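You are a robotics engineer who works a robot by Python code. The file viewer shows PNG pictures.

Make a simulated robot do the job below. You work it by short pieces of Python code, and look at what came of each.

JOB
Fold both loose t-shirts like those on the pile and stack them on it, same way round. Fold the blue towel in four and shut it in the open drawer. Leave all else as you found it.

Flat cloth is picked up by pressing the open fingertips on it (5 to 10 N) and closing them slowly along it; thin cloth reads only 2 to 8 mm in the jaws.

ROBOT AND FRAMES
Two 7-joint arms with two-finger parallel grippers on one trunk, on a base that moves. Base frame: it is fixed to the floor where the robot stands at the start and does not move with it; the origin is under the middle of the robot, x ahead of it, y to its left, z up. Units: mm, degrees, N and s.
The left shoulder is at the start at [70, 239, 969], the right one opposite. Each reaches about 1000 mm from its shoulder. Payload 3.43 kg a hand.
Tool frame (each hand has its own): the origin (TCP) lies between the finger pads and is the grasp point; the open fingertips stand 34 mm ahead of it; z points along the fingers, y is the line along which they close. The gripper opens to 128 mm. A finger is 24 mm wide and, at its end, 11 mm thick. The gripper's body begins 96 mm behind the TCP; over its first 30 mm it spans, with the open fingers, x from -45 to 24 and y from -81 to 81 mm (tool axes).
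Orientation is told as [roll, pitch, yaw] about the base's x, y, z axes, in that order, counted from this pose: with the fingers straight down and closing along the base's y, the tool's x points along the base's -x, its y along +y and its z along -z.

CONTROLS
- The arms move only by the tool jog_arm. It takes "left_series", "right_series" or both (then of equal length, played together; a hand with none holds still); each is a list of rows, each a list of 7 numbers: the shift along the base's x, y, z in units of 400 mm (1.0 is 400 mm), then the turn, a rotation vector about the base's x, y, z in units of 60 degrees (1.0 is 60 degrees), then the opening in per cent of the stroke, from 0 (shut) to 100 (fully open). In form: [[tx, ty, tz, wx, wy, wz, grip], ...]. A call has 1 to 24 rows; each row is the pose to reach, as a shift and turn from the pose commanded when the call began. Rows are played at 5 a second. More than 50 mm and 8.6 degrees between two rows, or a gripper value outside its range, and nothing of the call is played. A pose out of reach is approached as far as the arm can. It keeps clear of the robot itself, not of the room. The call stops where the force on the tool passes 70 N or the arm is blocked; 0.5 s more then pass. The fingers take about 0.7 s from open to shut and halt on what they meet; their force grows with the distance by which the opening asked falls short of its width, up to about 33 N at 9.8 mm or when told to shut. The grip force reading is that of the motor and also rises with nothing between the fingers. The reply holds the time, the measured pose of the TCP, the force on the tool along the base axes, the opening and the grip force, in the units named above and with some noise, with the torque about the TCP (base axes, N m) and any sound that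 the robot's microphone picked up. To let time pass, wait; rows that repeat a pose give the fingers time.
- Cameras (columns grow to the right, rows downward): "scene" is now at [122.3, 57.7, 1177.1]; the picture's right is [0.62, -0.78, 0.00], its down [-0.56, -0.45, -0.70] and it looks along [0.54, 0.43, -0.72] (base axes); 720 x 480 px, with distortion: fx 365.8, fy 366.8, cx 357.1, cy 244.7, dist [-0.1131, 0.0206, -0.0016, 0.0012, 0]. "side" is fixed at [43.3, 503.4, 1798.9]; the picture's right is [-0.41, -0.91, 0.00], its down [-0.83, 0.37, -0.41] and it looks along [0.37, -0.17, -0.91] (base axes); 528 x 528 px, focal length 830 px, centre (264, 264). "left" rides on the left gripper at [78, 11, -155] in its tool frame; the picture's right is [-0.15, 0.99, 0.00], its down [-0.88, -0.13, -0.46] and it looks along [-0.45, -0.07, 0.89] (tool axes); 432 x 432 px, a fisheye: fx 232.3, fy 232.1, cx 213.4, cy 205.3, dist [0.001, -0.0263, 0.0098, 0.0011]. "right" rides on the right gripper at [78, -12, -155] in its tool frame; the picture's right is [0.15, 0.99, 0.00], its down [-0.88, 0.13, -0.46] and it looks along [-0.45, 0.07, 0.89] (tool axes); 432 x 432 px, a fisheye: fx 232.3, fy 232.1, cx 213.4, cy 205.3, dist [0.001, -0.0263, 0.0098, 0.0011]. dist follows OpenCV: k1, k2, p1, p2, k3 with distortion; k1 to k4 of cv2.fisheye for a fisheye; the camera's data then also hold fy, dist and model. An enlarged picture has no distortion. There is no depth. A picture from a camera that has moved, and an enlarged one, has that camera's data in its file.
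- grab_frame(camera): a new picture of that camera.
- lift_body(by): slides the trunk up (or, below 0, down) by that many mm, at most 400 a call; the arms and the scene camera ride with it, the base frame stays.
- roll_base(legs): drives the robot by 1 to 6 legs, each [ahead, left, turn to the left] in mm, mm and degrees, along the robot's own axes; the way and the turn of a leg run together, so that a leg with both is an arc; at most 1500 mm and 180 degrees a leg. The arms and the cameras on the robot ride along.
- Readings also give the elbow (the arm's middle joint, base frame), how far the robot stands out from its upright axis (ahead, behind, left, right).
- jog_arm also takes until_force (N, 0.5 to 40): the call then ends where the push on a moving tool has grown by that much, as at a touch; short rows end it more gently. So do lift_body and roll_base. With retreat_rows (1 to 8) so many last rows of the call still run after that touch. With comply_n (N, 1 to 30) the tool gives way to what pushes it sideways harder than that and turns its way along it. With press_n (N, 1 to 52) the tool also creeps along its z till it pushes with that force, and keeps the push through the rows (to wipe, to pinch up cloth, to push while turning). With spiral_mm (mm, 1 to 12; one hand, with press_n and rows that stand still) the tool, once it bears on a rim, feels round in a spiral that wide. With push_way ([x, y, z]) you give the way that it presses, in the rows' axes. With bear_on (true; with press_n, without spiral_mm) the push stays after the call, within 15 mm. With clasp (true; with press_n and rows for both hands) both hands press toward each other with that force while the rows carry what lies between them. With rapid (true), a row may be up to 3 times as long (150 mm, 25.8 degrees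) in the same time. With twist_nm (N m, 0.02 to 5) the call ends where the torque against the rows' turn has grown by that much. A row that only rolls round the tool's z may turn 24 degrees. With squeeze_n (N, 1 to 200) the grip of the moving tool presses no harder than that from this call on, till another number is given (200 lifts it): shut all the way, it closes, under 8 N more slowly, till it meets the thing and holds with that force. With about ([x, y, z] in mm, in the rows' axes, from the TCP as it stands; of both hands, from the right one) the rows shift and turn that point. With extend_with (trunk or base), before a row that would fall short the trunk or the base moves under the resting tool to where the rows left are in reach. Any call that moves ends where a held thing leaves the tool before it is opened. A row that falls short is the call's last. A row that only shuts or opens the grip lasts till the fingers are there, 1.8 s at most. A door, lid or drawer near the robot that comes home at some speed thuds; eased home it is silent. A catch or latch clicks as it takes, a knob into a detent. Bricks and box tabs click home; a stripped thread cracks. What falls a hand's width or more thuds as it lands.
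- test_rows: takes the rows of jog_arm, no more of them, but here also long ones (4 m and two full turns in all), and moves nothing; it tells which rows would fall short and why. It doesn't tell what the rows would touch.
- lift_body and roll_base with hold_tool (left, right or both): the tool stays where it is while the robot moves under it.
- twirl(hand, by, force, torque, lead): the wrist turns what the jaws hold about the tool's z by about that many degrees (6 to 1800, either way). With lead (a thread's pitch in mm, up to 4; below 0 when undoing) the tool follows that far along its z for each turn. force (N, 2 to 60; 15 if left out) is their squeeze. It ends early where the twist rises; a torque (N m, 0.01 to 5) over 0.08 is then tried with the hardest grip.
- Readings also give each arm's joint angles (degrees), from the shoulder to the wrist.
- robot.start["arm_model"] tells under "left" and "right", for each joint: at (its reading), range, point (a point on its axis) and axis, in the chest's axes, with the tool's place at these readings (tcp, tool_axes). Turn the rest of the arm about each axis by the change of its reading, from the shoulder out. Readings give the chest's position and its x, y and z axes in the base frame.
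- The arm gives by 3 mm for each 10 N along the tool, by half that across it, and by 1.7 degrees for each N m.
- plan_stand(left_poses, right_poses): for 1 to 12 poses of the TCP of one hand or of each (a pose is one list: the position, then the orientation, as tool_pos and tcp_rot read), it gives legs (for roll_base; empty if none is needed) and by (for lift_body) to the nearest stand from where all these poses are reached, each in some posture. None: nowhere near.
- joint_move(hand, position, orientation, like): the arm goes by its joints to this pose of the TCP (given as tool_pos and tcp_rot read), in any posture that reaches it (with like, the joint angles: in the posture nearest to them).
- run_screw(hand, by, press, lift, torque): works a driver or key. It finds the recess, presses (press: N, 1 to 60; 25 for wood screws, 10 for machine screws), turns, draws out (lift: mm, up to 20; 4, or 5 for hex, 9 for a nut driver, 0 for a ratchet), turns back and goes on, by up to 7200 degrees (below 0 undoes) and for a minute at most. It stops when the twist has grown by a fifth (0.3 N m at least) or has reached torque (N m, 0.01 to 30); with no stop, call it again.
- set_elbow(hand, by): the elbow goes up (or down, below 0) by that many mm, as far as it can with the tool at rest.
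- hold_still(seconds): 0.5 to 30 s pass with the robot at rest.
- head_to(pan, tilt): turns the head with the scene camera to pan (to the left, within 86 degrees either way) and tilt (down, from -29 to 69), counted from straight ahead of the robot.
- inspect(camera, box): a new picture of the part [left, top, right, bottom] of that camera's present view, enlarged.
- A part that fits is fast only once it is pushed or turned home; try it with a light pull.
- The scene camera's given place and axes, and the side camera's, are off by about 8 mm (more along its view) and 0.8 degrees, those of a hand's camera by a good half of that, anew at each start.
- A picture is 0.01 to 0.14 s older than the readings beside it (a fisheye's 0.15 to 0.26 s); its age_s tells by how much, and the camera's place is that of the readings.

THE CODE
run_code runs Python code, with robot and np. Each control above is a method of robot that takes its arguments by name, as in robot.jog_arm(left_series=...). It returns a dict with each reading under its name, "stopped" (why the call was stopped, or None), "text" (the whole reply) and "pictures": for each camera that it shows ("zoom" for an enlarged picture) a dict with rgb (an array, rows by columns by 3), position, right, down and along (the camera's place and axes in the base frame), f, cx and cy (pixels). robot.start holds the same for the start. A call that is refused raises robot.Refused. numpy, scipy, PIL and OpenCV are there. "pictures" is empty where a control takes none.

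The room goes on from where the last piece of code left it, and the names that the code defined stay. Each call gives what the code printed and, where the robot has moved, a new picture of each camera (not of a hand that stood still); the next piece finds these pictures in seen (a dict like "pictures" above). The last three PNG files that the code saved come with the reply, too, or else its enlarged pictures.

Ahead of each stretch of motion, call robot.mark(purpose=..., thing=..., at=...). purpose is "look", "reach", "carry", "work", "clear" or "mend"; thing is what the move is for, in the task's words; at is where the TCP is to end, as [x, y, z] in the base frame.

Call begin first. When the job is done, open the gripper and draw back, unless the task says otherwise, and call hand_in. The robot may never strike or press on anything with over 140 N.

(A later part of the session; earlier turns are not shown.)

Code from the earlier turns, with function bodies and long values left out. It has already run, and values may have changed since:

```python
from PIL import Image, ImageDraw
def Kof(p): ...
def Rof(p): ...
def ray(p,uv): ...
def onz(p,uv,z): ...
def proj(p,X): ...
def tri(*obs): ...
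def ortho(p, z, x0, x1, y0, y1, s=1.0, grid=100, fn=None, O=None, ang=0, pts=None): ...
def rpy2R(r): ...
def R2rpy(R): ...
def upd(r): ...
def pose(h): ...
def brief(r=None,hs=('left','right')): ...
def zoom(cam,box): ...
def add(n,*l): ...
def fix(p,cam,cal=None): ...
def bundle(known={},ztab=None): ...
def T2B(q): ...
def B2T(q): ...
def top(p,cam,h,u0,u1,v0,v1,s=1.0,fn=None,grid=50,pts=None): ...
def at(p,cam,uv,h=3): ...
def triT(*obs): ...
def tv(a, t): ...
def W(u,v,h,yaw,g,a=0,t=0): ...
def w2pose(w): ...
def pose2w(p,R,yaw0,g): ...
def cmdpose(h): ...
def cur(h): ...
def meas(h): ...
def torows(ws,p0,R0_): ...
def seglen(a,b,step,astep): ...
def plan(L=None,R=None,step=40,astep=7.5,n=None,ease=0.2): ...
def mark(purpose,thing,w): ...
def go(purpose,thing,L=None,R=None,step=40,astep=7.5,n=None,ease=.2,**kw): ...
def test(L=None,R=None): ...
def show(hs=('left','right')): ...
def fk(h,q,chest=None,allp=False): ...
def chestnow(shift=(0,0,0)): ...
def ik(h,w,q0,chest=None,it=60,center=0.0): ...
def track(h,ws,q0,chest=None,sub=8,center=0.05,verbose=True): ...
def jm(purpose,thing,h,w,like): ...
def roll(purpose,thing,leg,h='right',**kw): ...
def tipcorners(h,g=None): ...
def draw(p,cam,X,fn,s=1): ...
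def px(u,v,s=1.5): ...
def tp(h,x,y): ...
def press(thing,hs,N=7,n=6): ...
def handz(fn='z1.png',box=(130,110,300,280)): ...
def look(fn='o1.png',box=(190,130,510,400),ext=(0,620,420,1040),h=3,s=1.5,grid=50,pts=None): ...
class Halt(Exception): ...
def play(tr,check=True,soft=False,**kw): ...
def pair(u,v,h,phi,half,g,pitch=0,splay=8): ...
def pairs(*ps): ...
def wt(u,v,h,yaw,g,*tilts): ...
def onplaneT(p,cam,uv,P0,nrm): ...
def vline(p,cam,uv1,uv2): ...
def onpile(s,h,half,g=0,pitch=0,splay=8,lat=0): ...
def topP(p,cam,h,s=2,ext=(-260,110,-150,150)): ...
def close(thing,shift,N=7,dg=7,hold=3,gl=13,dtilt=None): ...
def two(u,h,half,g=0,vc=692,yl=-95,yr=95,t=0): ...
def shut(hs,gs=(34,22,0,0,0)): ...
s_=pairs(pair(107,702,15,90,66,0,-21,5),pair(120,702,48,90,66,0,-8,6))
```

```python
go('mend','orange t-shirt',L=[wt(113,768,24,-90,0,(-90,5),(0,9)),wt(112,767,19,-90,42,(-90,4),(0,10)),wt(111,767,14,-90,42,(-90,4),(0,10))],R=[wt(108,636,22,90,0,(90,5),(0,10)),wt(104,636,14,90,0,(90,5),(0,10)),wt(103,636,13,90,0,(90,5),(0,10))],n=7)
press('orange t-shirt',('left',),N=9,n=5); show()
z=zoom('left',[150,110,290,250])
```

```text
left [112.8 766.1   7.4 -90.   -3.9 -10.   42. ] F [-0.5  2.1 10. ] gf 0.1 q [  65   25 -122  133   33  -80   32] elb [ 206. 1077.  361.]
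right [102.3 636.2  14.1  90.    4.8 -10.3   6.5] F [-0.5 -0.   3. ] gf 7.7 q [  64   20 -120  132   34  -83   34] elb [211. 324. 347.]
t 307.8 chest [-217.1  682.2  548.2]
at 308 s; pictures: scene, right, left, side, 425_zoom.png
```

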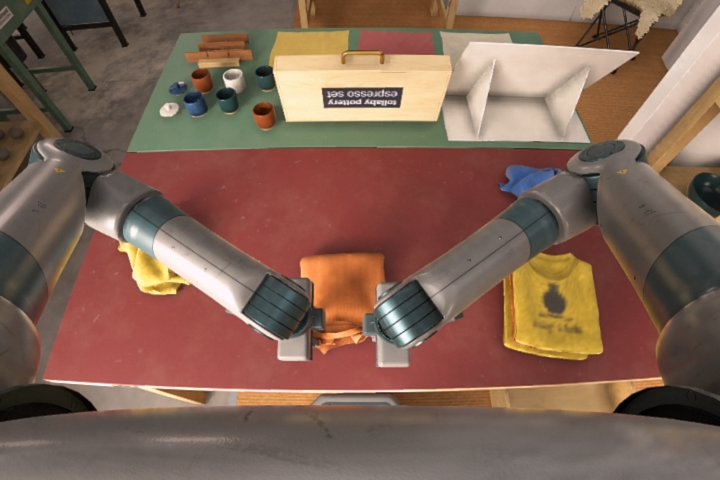

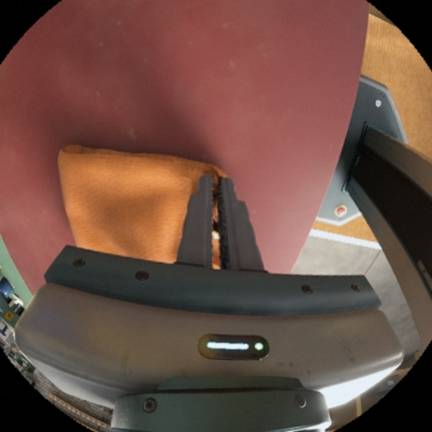

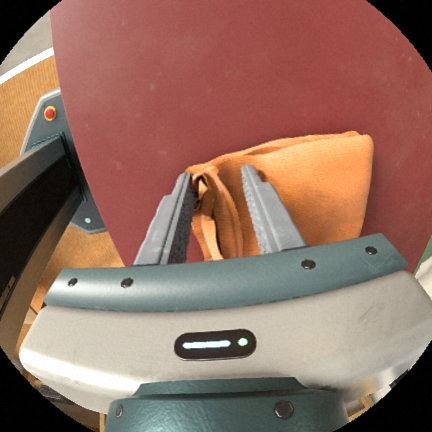

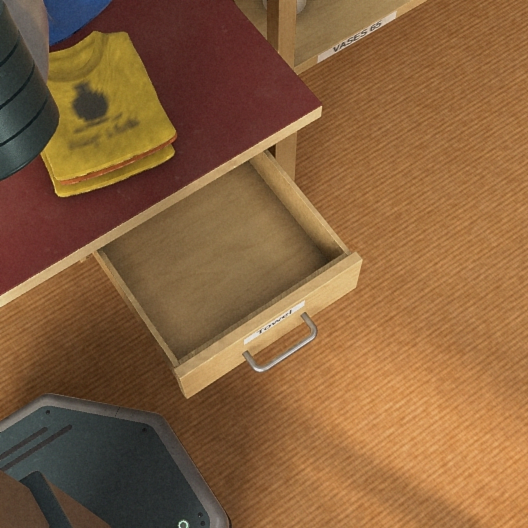

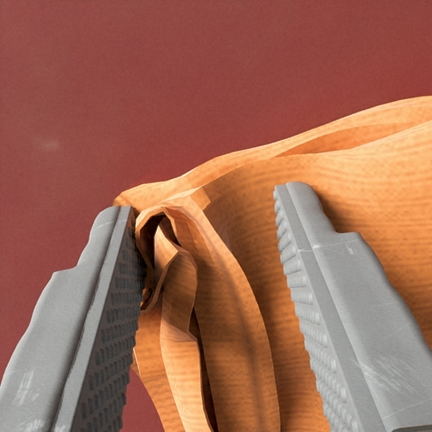

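```python
import inspect as _i
show()
handz('hz.png',(60,100,380,420)) if False else None
```

```text
left [112.8 766.1   7.4 -90.   -3.9 -10.   42. ] F [-0.5  2.1 10. ] gf 0.1 q [  65   25 -122  133   33  -80   32] elb [ 206. 1077.  361.]
right [102.3 636.2  14.1  90.    4.8 -10.3   6.5] F [-0.5 -0.   3. ] gf 7.7 q [  64   20 -120  132   34  -83   34] elb [211. 324. 347.]
t 307.8 chest [-217.1  682.2  548.2]
at 308 s; pictures: none, as the robot has not moved
```

```python
close('orange t-shirt',{'left':(13,0)},N=9,hold=1,dtilt={'left':tv(0,9)})
show(); handz(); look(ext=(0,400,520,900),h=10,s=2)
```

```text
left [124.3 765.5   7.6 -90.   -4.2 -19.1   6.2] F [-2.5  1.   7.2] gf 7.8 q [  62   24 -124  135   21  -88   36] elb [ 199. 1068.  340.]
right [102.4 636.1  14.2  90.    4.8 -10.3   6.5] F [-0.5  0.2  2.9] gf 7.9 q [  64   20 -120  132   34  -83   34] elb [212. 324. 347.]
t 309.5 chest [-217.2  682.   548. ]
at 309 s; pictures: scene, left, side, z1.png, o1.png
```

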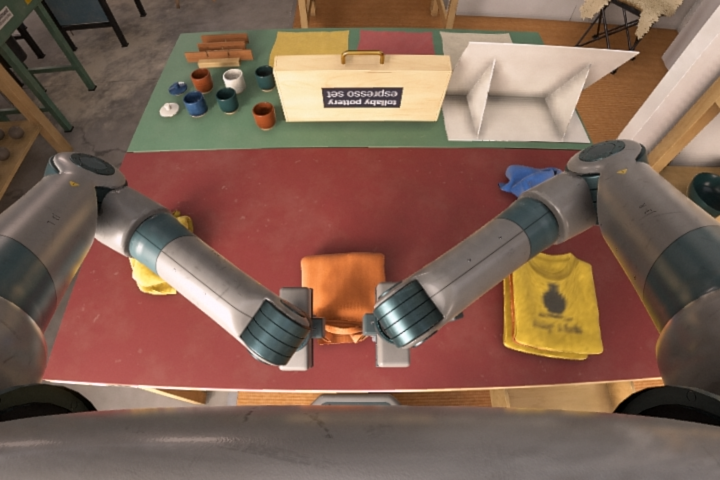

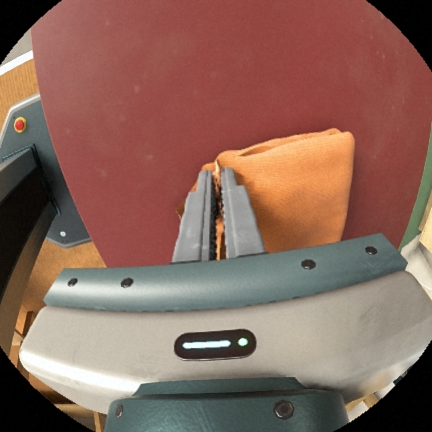

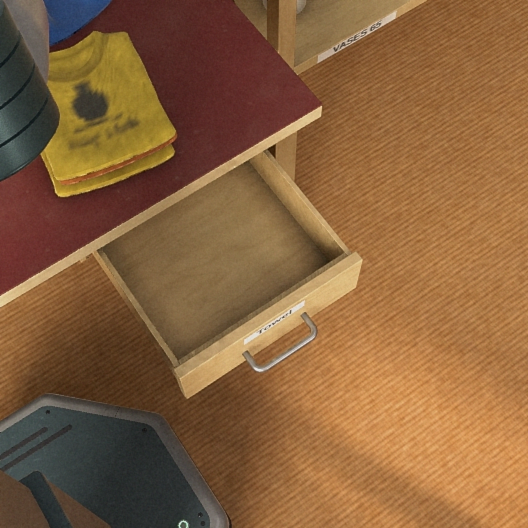

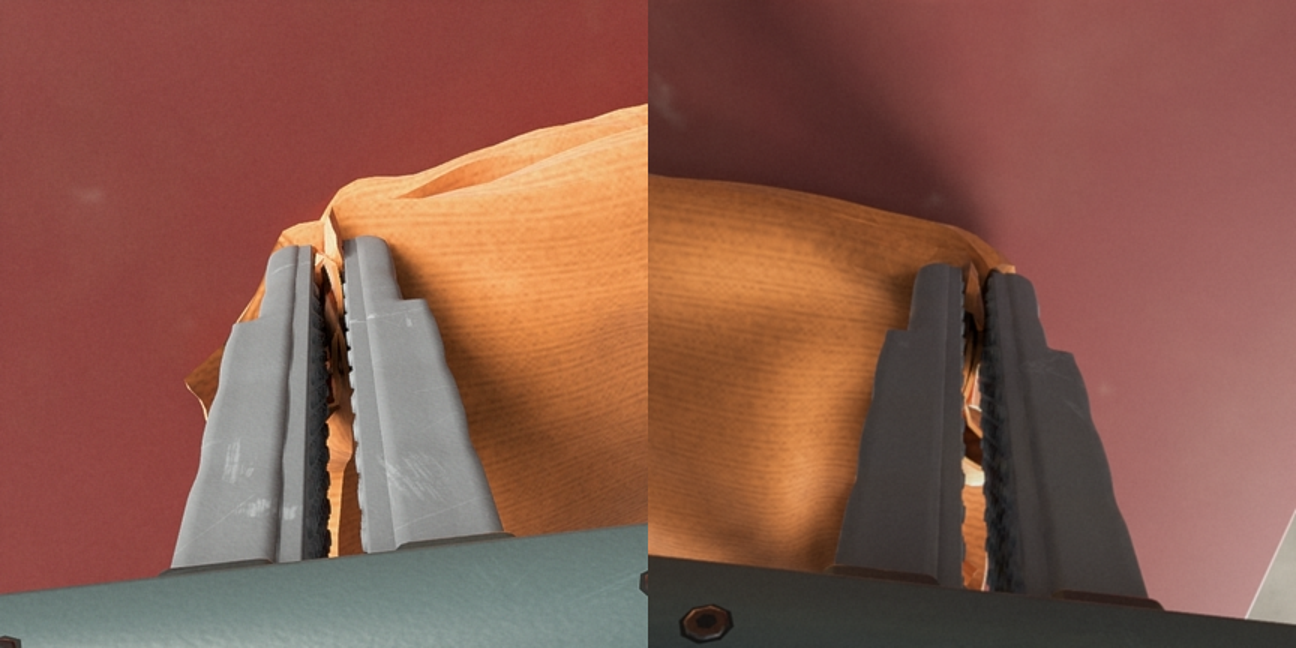

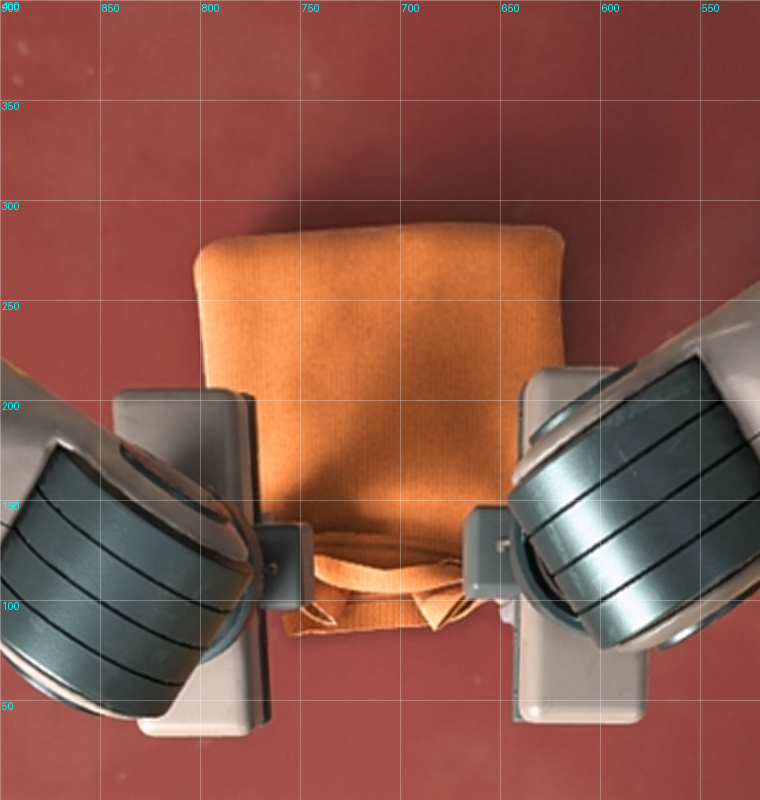

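```python
wl=W(128,766,60,-90,0); wl[4:6]=[-4.2,-12]
wr=W(114,636,60,90,0); wr[4:6]=[4.8,-10]
go('carry','orange t-shirt',L=[wl],R=[wr],step=20)
show(); handz(box=(100,90,330,320)); z=zoom('scene',(270,230,420,380)); Image.fromarray(z['rgb']).resize((900,900),Image.BICUBIC).save('s1.png')
```

```text
left [128.9 766.9  59.8 -89.7  -4.2 -12.3   4.8] F [ 0.5 -0.1 -0.8] gf 33.1 q [  69   26 -118  139   36  -85   33] elb [ 218. 1082.  388.]
right [113.6 635.6  60.3  90.    4.7 -10.2   6. ] F [-0.7  0.3  0.3] gf 6.7 q [  69   20 -117  137   40  -86   35] elb [227. 324. 381.]
t 310.8 chest [-216.   682.2  547.7]
at 311 s; pictures: scene, right, left, side, z1.png, s1.png
```

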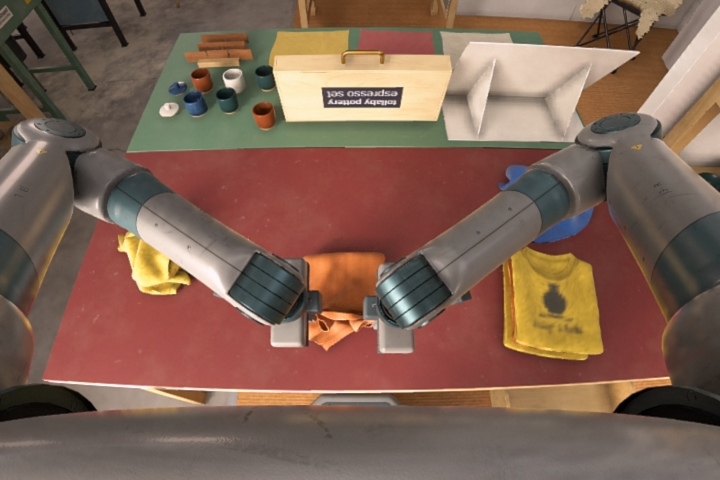

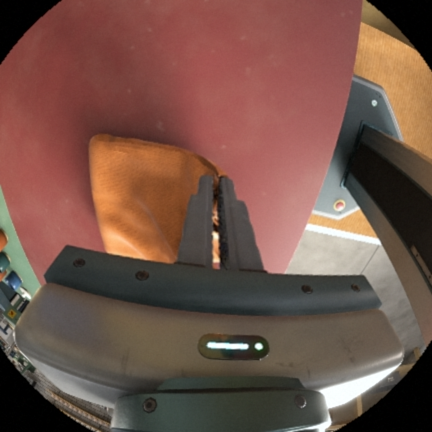

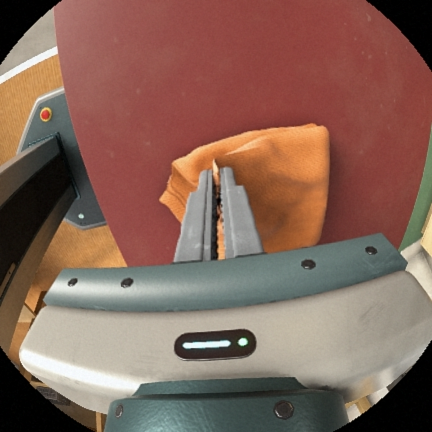

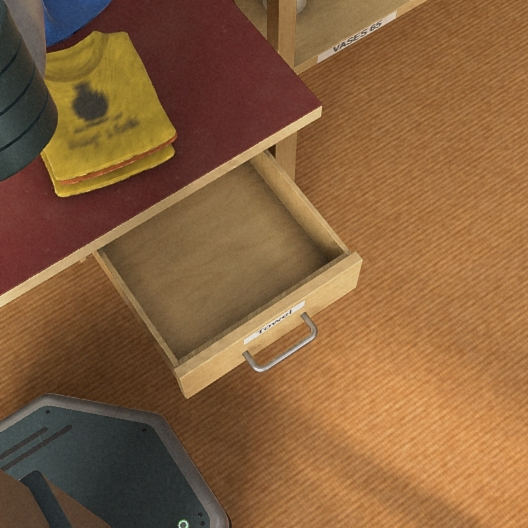

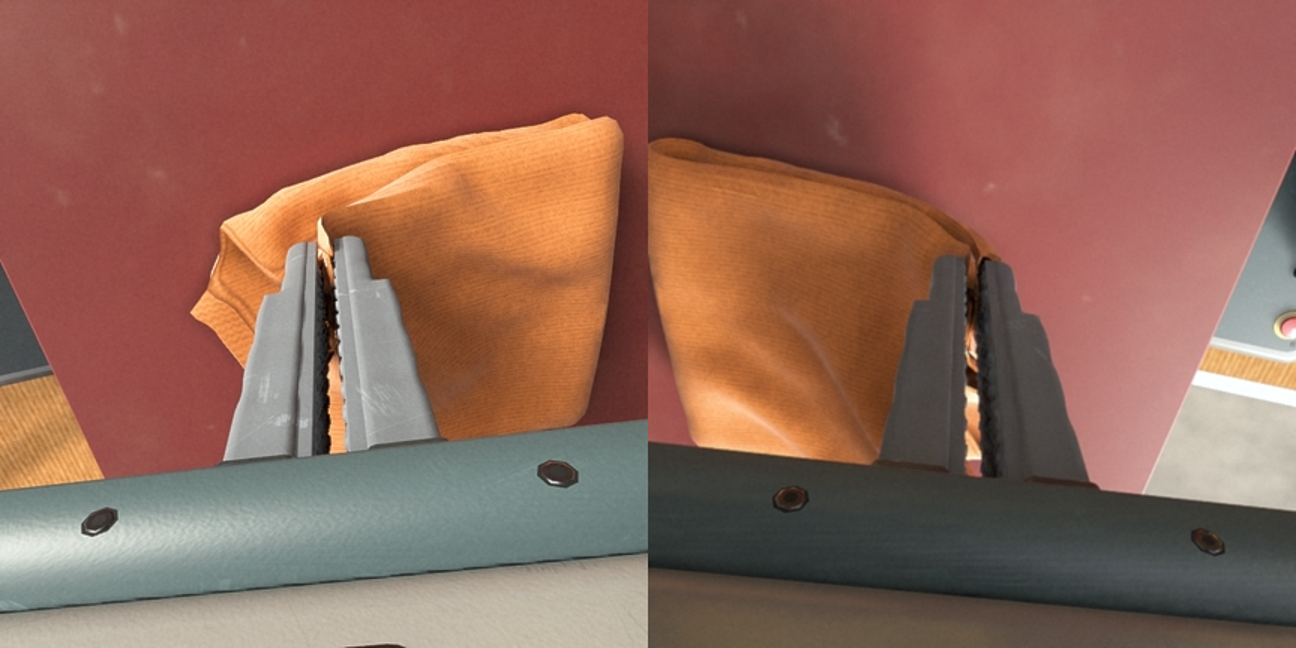

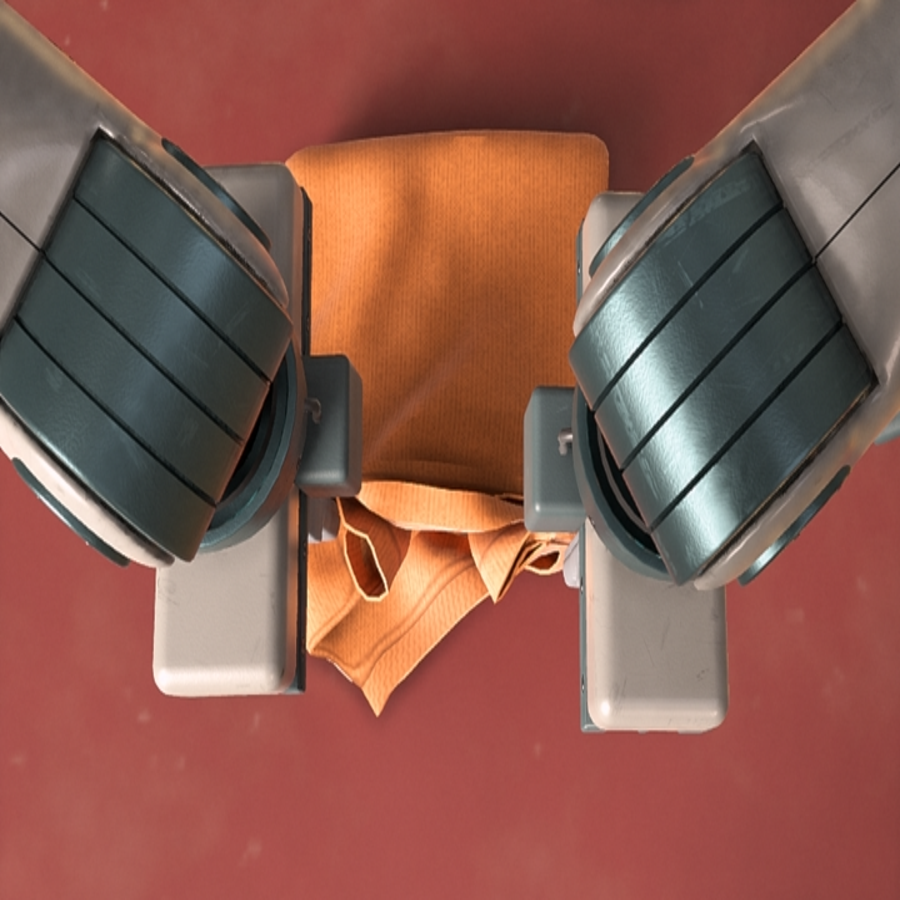

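```python
zl=zoom('left',(140,110,300,270)); top(zl,'left',4,40,200,700,840,6,'o1.png',10)
zs=zoom('scene',(295,300,385,370)); top(zs,'scene',4,40,200,640,800,6,'o2.png',10)
Image.fromarray(zl['rgb']).resize((900,900),Image.BICUBIC).save('z1.png')
```

```text
at 311 s; pictures: o1.png, o2.png, z1.png
```

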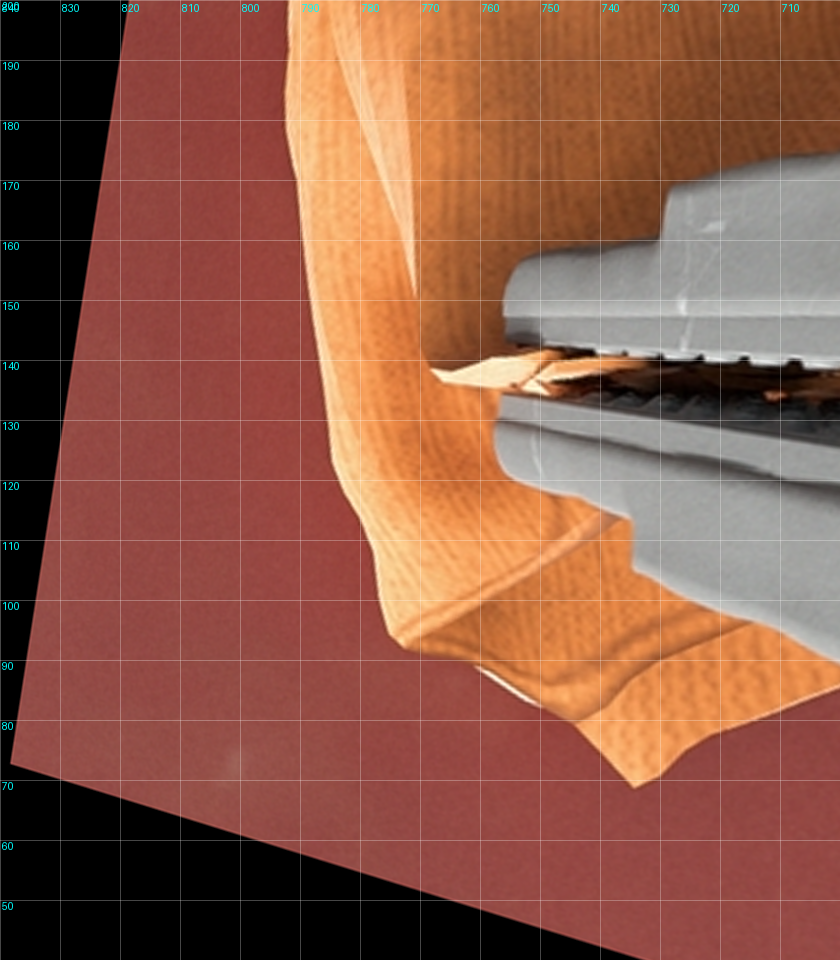

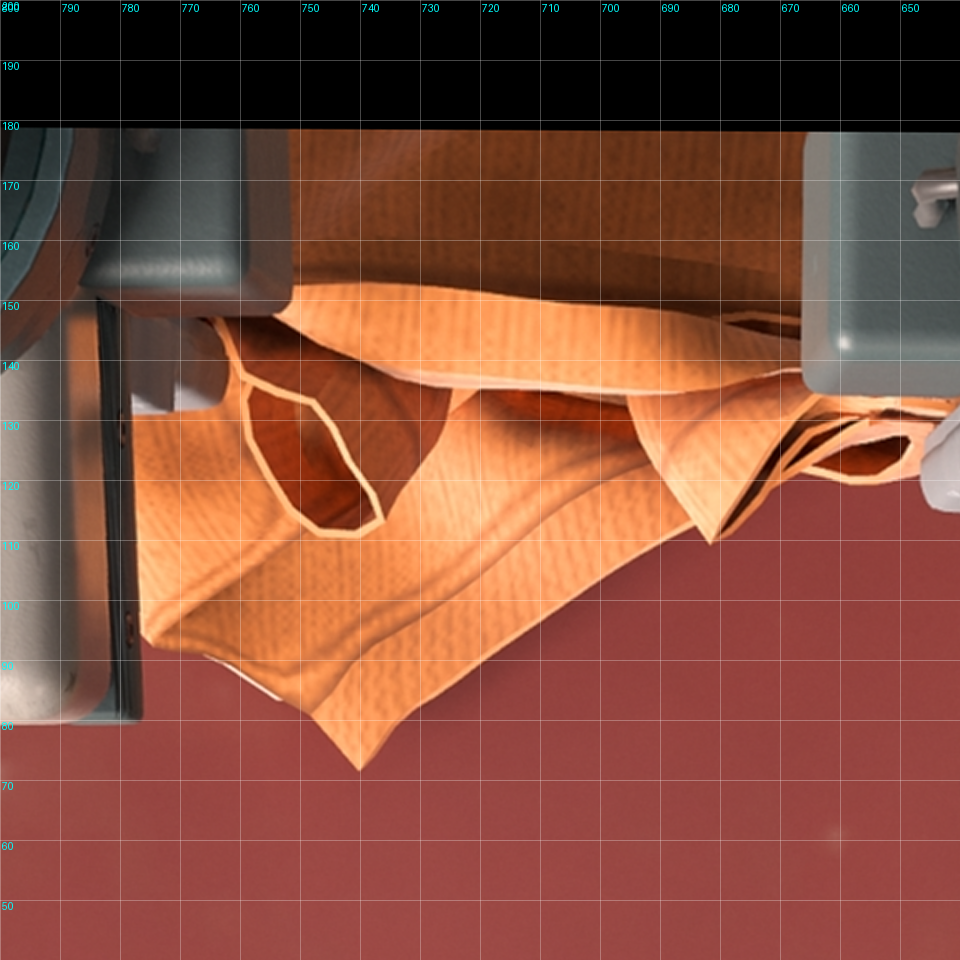

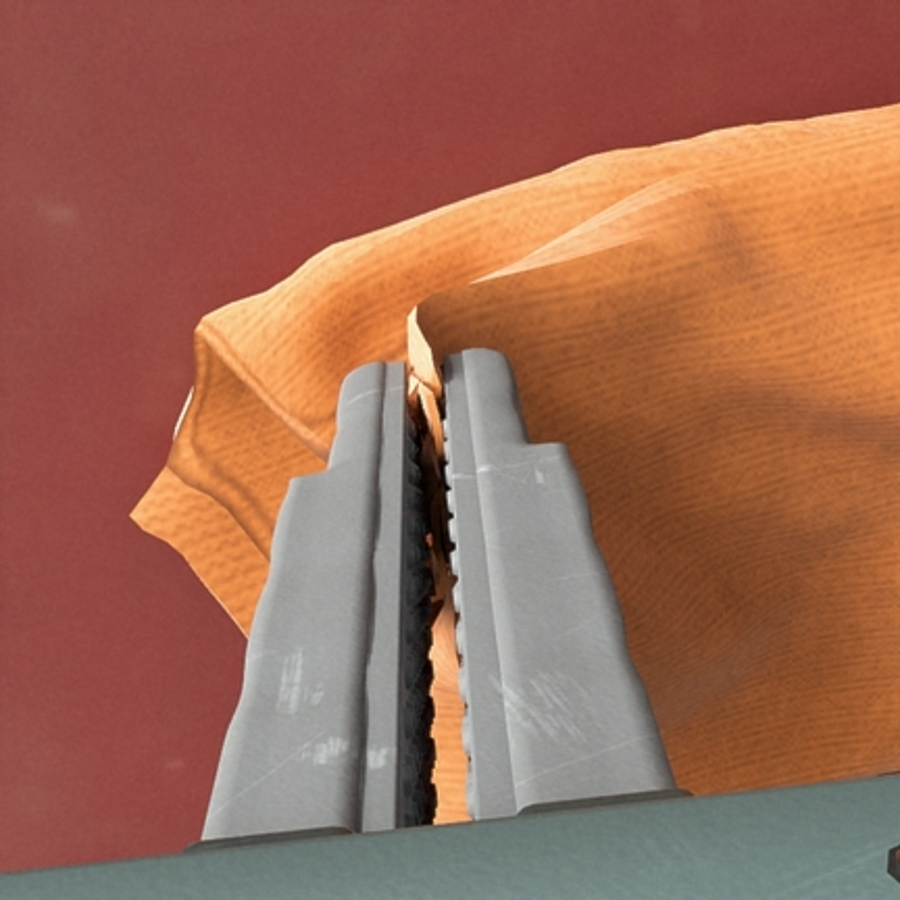

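```python
l1=W(118,768,21,-90,0); l1[4:6]=[-3,-12]
l2=W(104,768,16,-90,42); l2[4:6]=[-2,-12.5]
r1=W(103,637,17,90,0); r1[4:6]=[4.8,-10]
r2=r1.copy(); r2[2]=14
go('mend','orange t-shirt',L=[l1,l2],R=[r1,r2],step=20)
show()
zl=zoom('left',(130,110,300,280)); top(zl,'left',4,40,200,700,840,6,'o1.png',10)
zs=zoom('scene',(295,300,385,370)); top(zs,'scene',4,40,200,640,800,6,'o2.png',10)
Image.fromarray(zl['rgb']).resize((900,900),Image.BICUBIC).save('z1.png')
```

```text
left [105.7 769.2  15.7 -89.8  -2.  -12.7  41.8] F [ 0.8  0.7 -0.2] gf 0.2 q [  64   24 -122  136   30  -87   35] elb [ 205. 1066.  350.]
right [102.2 636.9  14.5  90.    4.8 -10.2   6.2] F [-1.4  0.1  3. ] gf 7.3 q [  64   19 -120  132   34  -84   35] elb [212. 325. 347.]
t 312.5 chest [-216.4  682.2  548.3]
at 313 s; pictures: scene, right, left, side, o1.png, o2.png, z1.png
```

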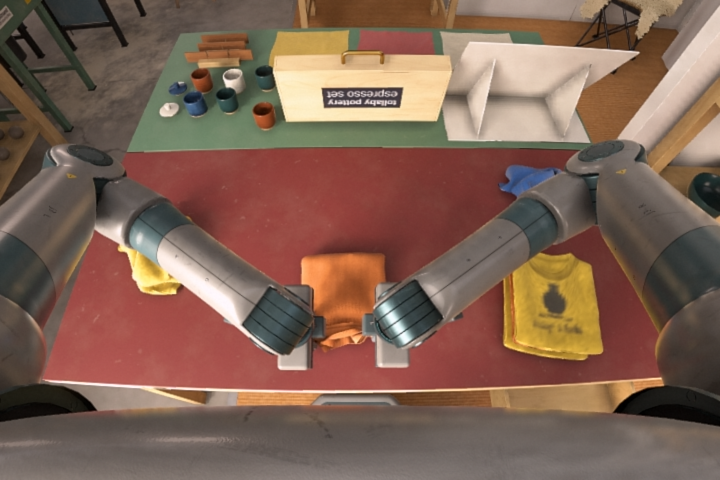

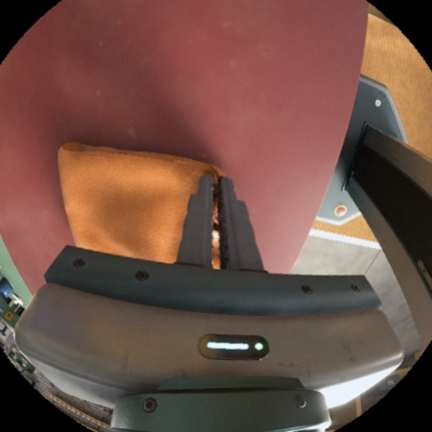

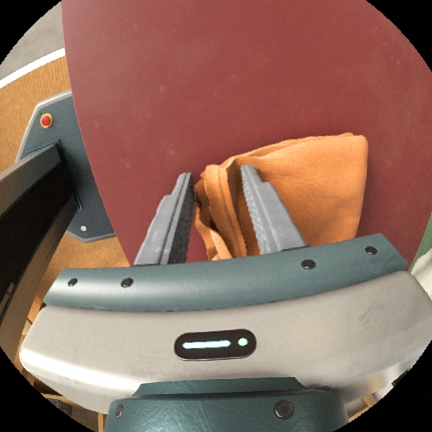

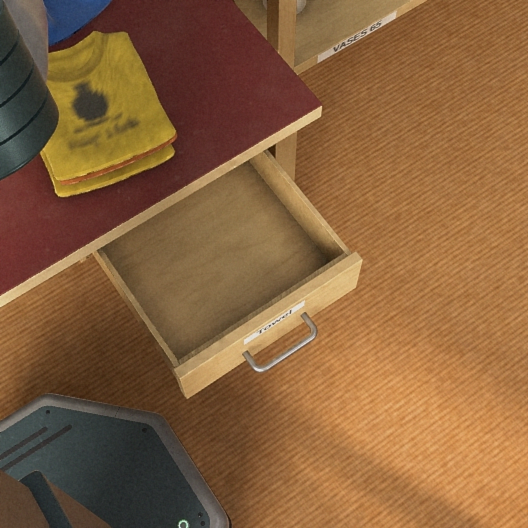

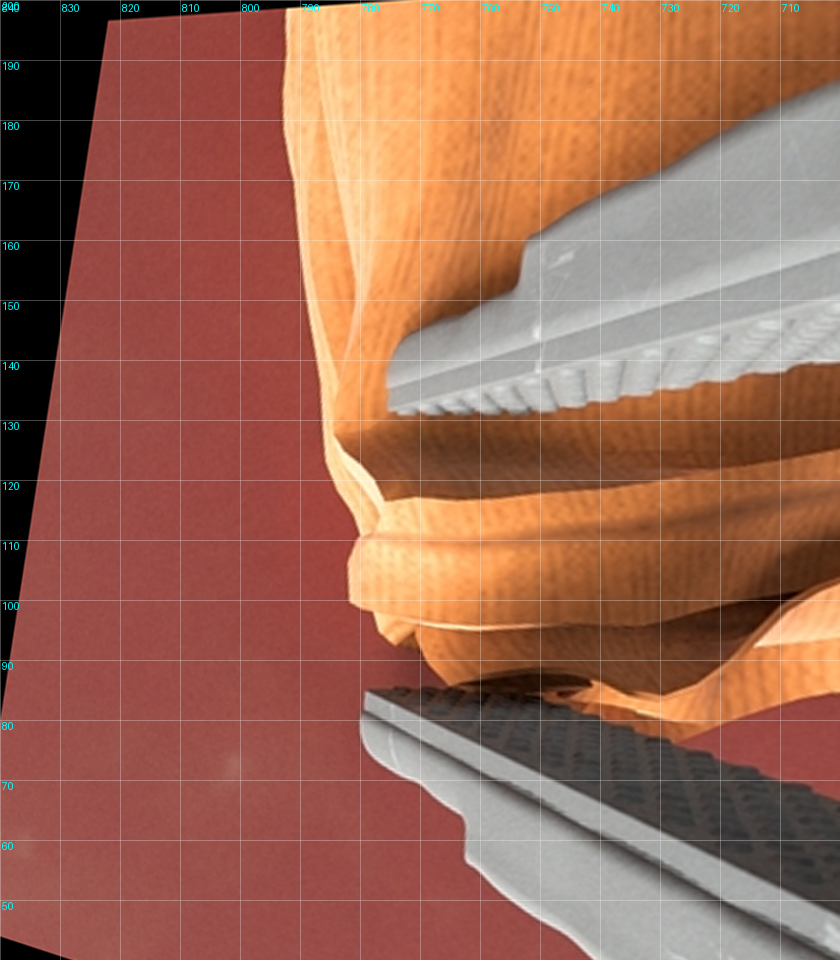

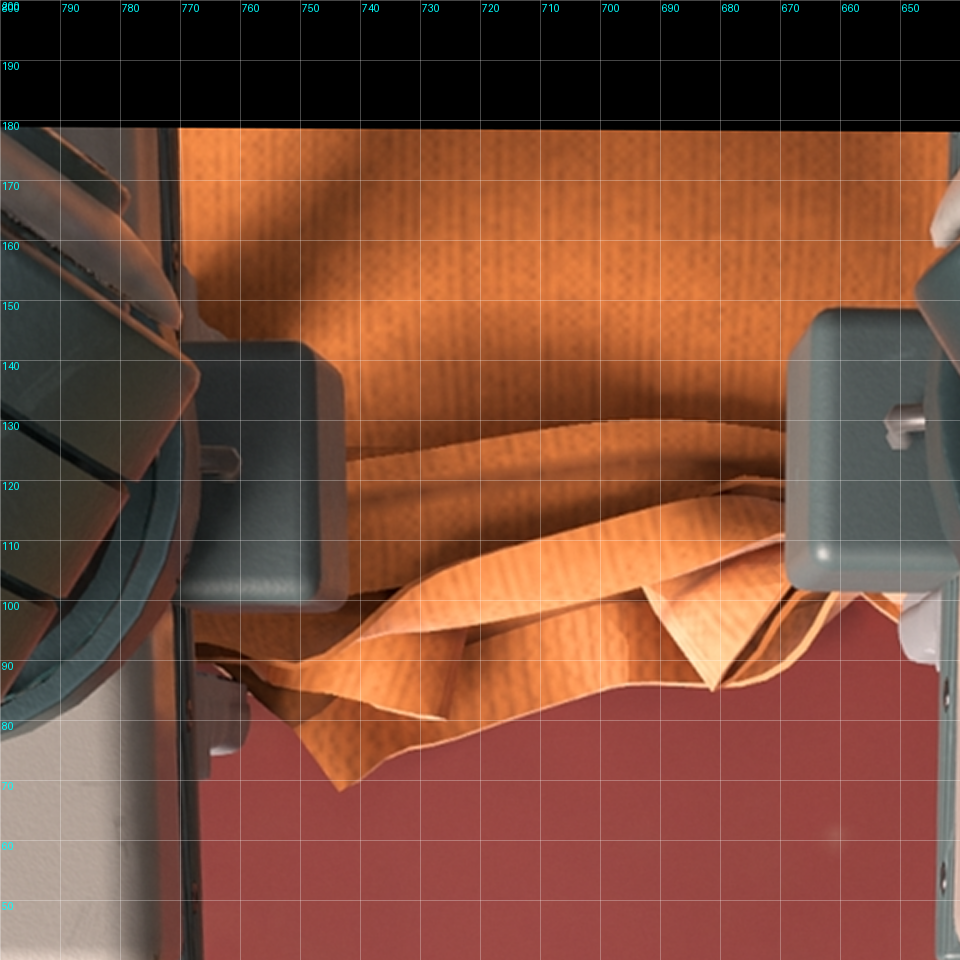

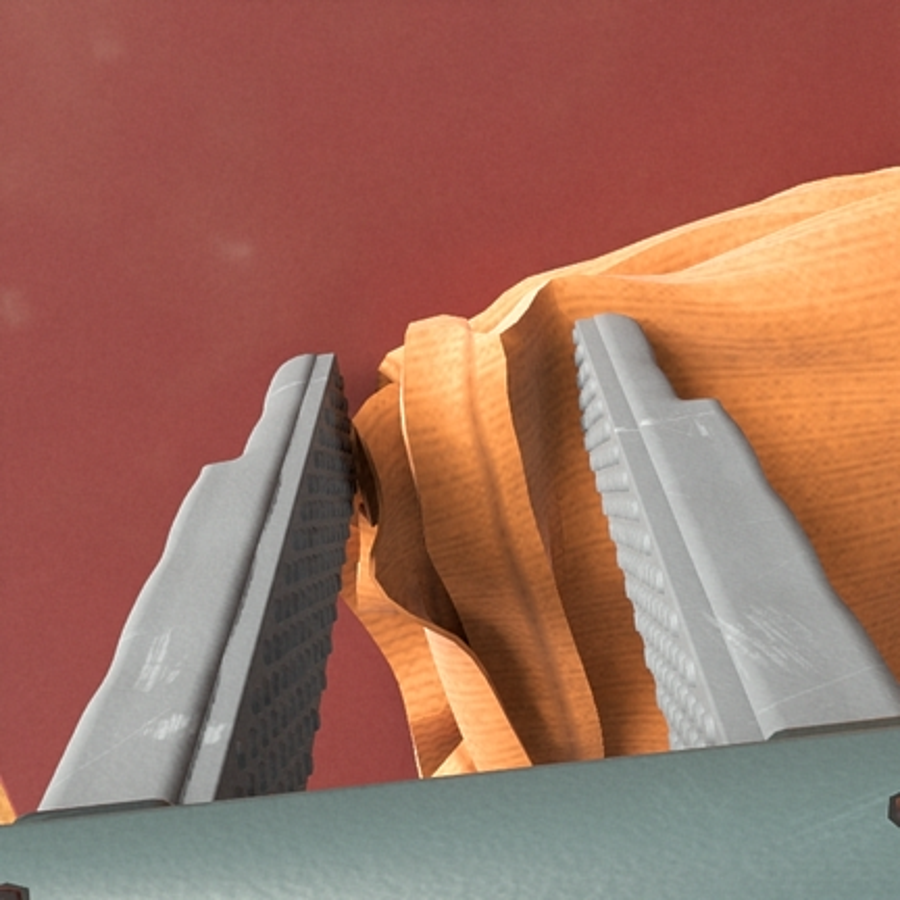

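```python
l1=W(101,764,10,-90,42); l1[4:6]=[-2,-12.5]
go('reach','orange t-shirt',L=[l1],step=20)
press('orange t-shirt',['left'],N=11,n=5)
show()
handz()
```

```text
left [101.  764.    7.4 -90.   -1.6 -12.1  41.5] F [ 0.1  1.3 11.2] gf 0.1 q [  63   23 -122  134   31  -87   34] elb [ 204. 1059.  343.]
right [101.9 636.9  14.4  90.    4.8 -10.2   6.2] F [-1.5 -0.   3. ] gf 7.5 q [  64   19 -120  132   34  -84   34] elb [211. 325. 347.]
t 314.7 chest [-217.1  682.   548.3]
at 315 s; pictures: scene, left, side, z1.png
```

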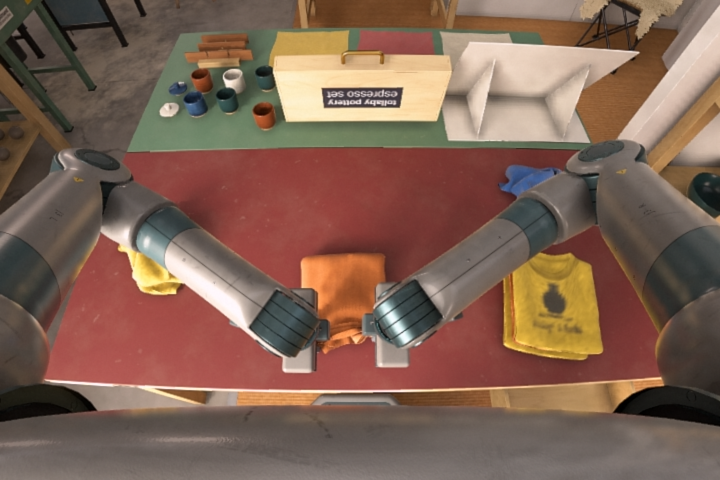

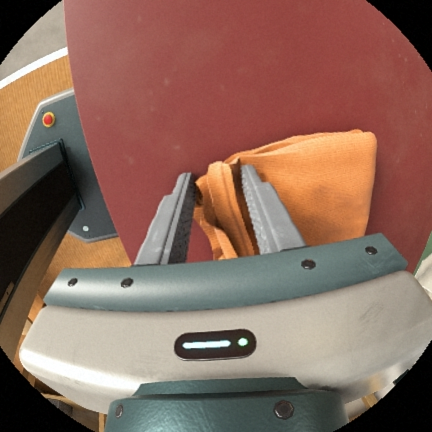

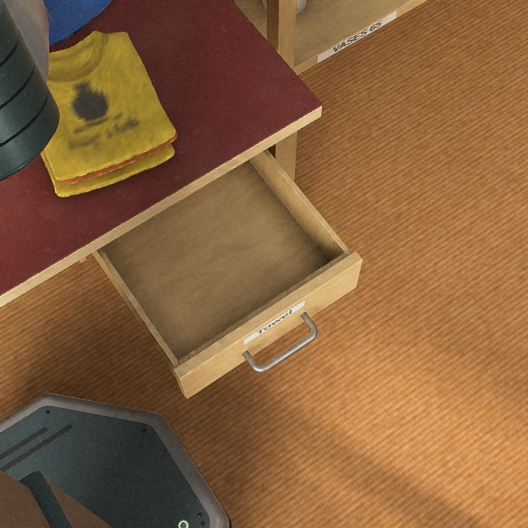

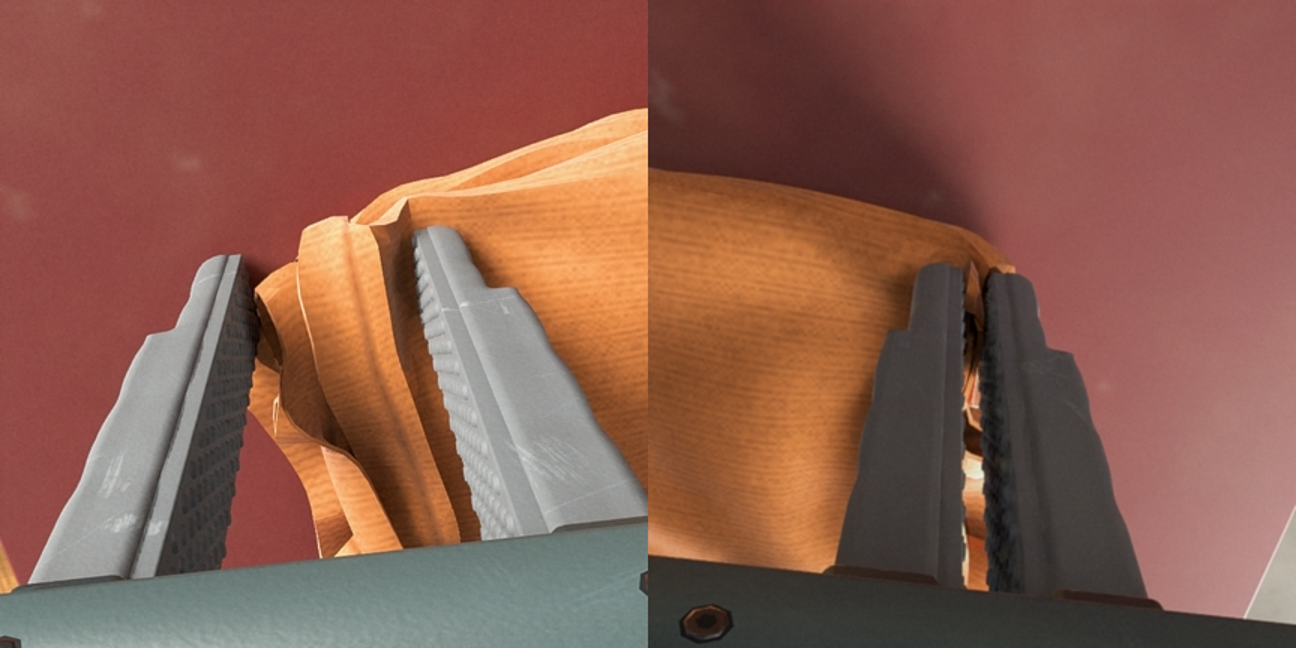

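```python
def close8(thing,specs,N=10,H=12.5,cap=30,gs=None):
    # specs: {hand: (du,dv) unit direction from the outer finger to the inner (anvil) finger}
    tr={}
    for h,d in specs.items():
        w=cur(h); g0=w[6]; d=np.array(d,float); a=np.degrees(np.arctan2(d[1],d[0])); e=tv(a,1)
        t0=w[4:6]@e; side=w[4:6]-t0*e
        far=w[:2]+d*g0/2*np.cos(np.radians(t0)); L=[]
        for g in (gs or [g0,g0-7,g0-14,g0-21,g0-28,0,0]):
            ge=max(g,8); t=min(cap,np.degrees(np.arcsin(min(1,H/(ge+8)))))
            x=w.copy(); x[6]=g; x[:2]=far-d*ge/2*np.cos(np.radians(t)); x[4:6]=side+e*t
            x[2]=min(w[2]+1.5,(ge/2+8)*np.sin(np.radians(t))) if False else w[2]
            L.append(x)
        tr[h]=np.array(L)
    mark('reach',thing,L[-1])
    return play(tr,check=False,press_n=N)
close8('orange t-shirt',{'left':(1,0)},N=11)
show(); handz()
```

```text
left [115.7 763.8   8.4 -90.2  -2.1 -30.4   7.2] F [-4.2  1.2  6.8] gf 8.6 q [  57   19 -129  135    8 -103   40] elb [ 186. 1032.  299.]
right [101.9 636.8  14.8  90.    4.8 -10.2   6.2] F [-1.3  0.2  2.6] gf 6.8 q [  64   19 -120  132   34  -83   34] elb [212. 325. 347.]
t 316.6 chest [-217.4  681.9  548.3]
at 317 s; pictures: scene, left, side, z1.png
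```

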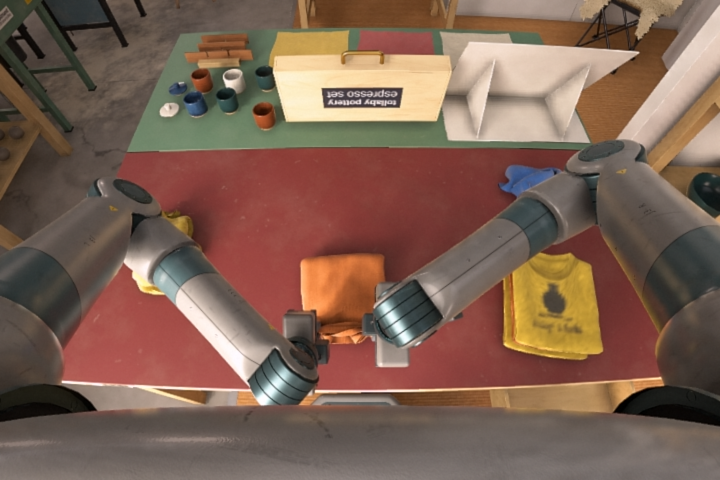

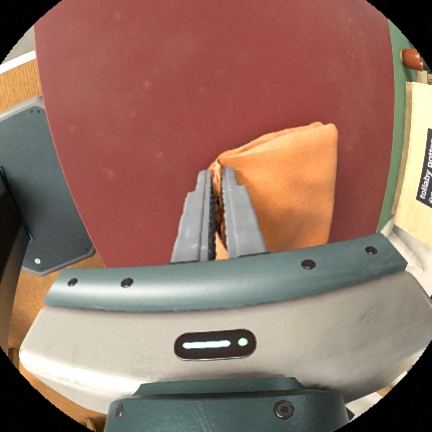

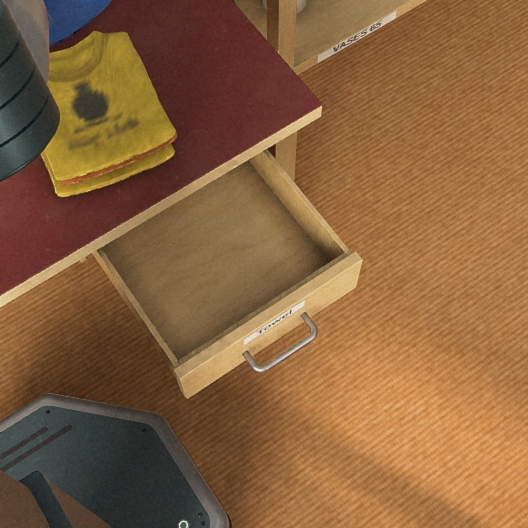

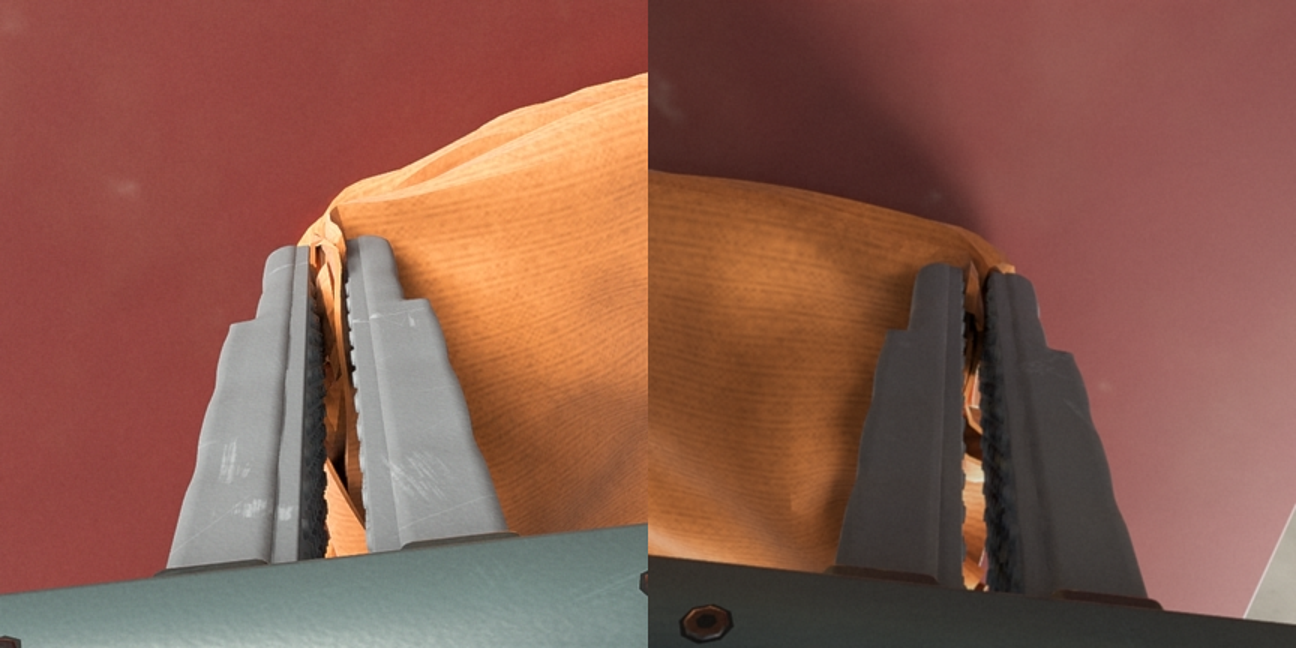

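```python
wl=W(128,766,65,-90,0); wl[4:6]=[-4,-15]
wr=W(118,637,65,90,0); wr[4:6]=[4.8,-10]
go('carry','orange t-shirt',L=[wl],R=[wr],step=20)
show(); handz(box=(100,90,330,320)); z=zoom('scene',(270,230,420,380)); Image.fromarray(z['rgb']).resize((900,900),Image.BICUBIC).save('s1.png')
```

```text
left [128.  766.4  65.2 -90.   -3.8 -14.9   6.5] F [ 0.2  0.5 -0.5] gf 6.2 q [  68   25 -118  141   34  -89   34] elb [ 215. 1076.  378.]
right [117.5 636.6  65.3  90.    4.7 -10.2   6. ] F [-1.   0.2  0.6] gf 7.1 q [  70   20 -116  137   41  -85   35] elb [230. 324. 385.]
t 318.0 chest [-216.1  682.2  547.5]
at 319 s; pictures: scene, right, left, side, z1.png, s1.png
```

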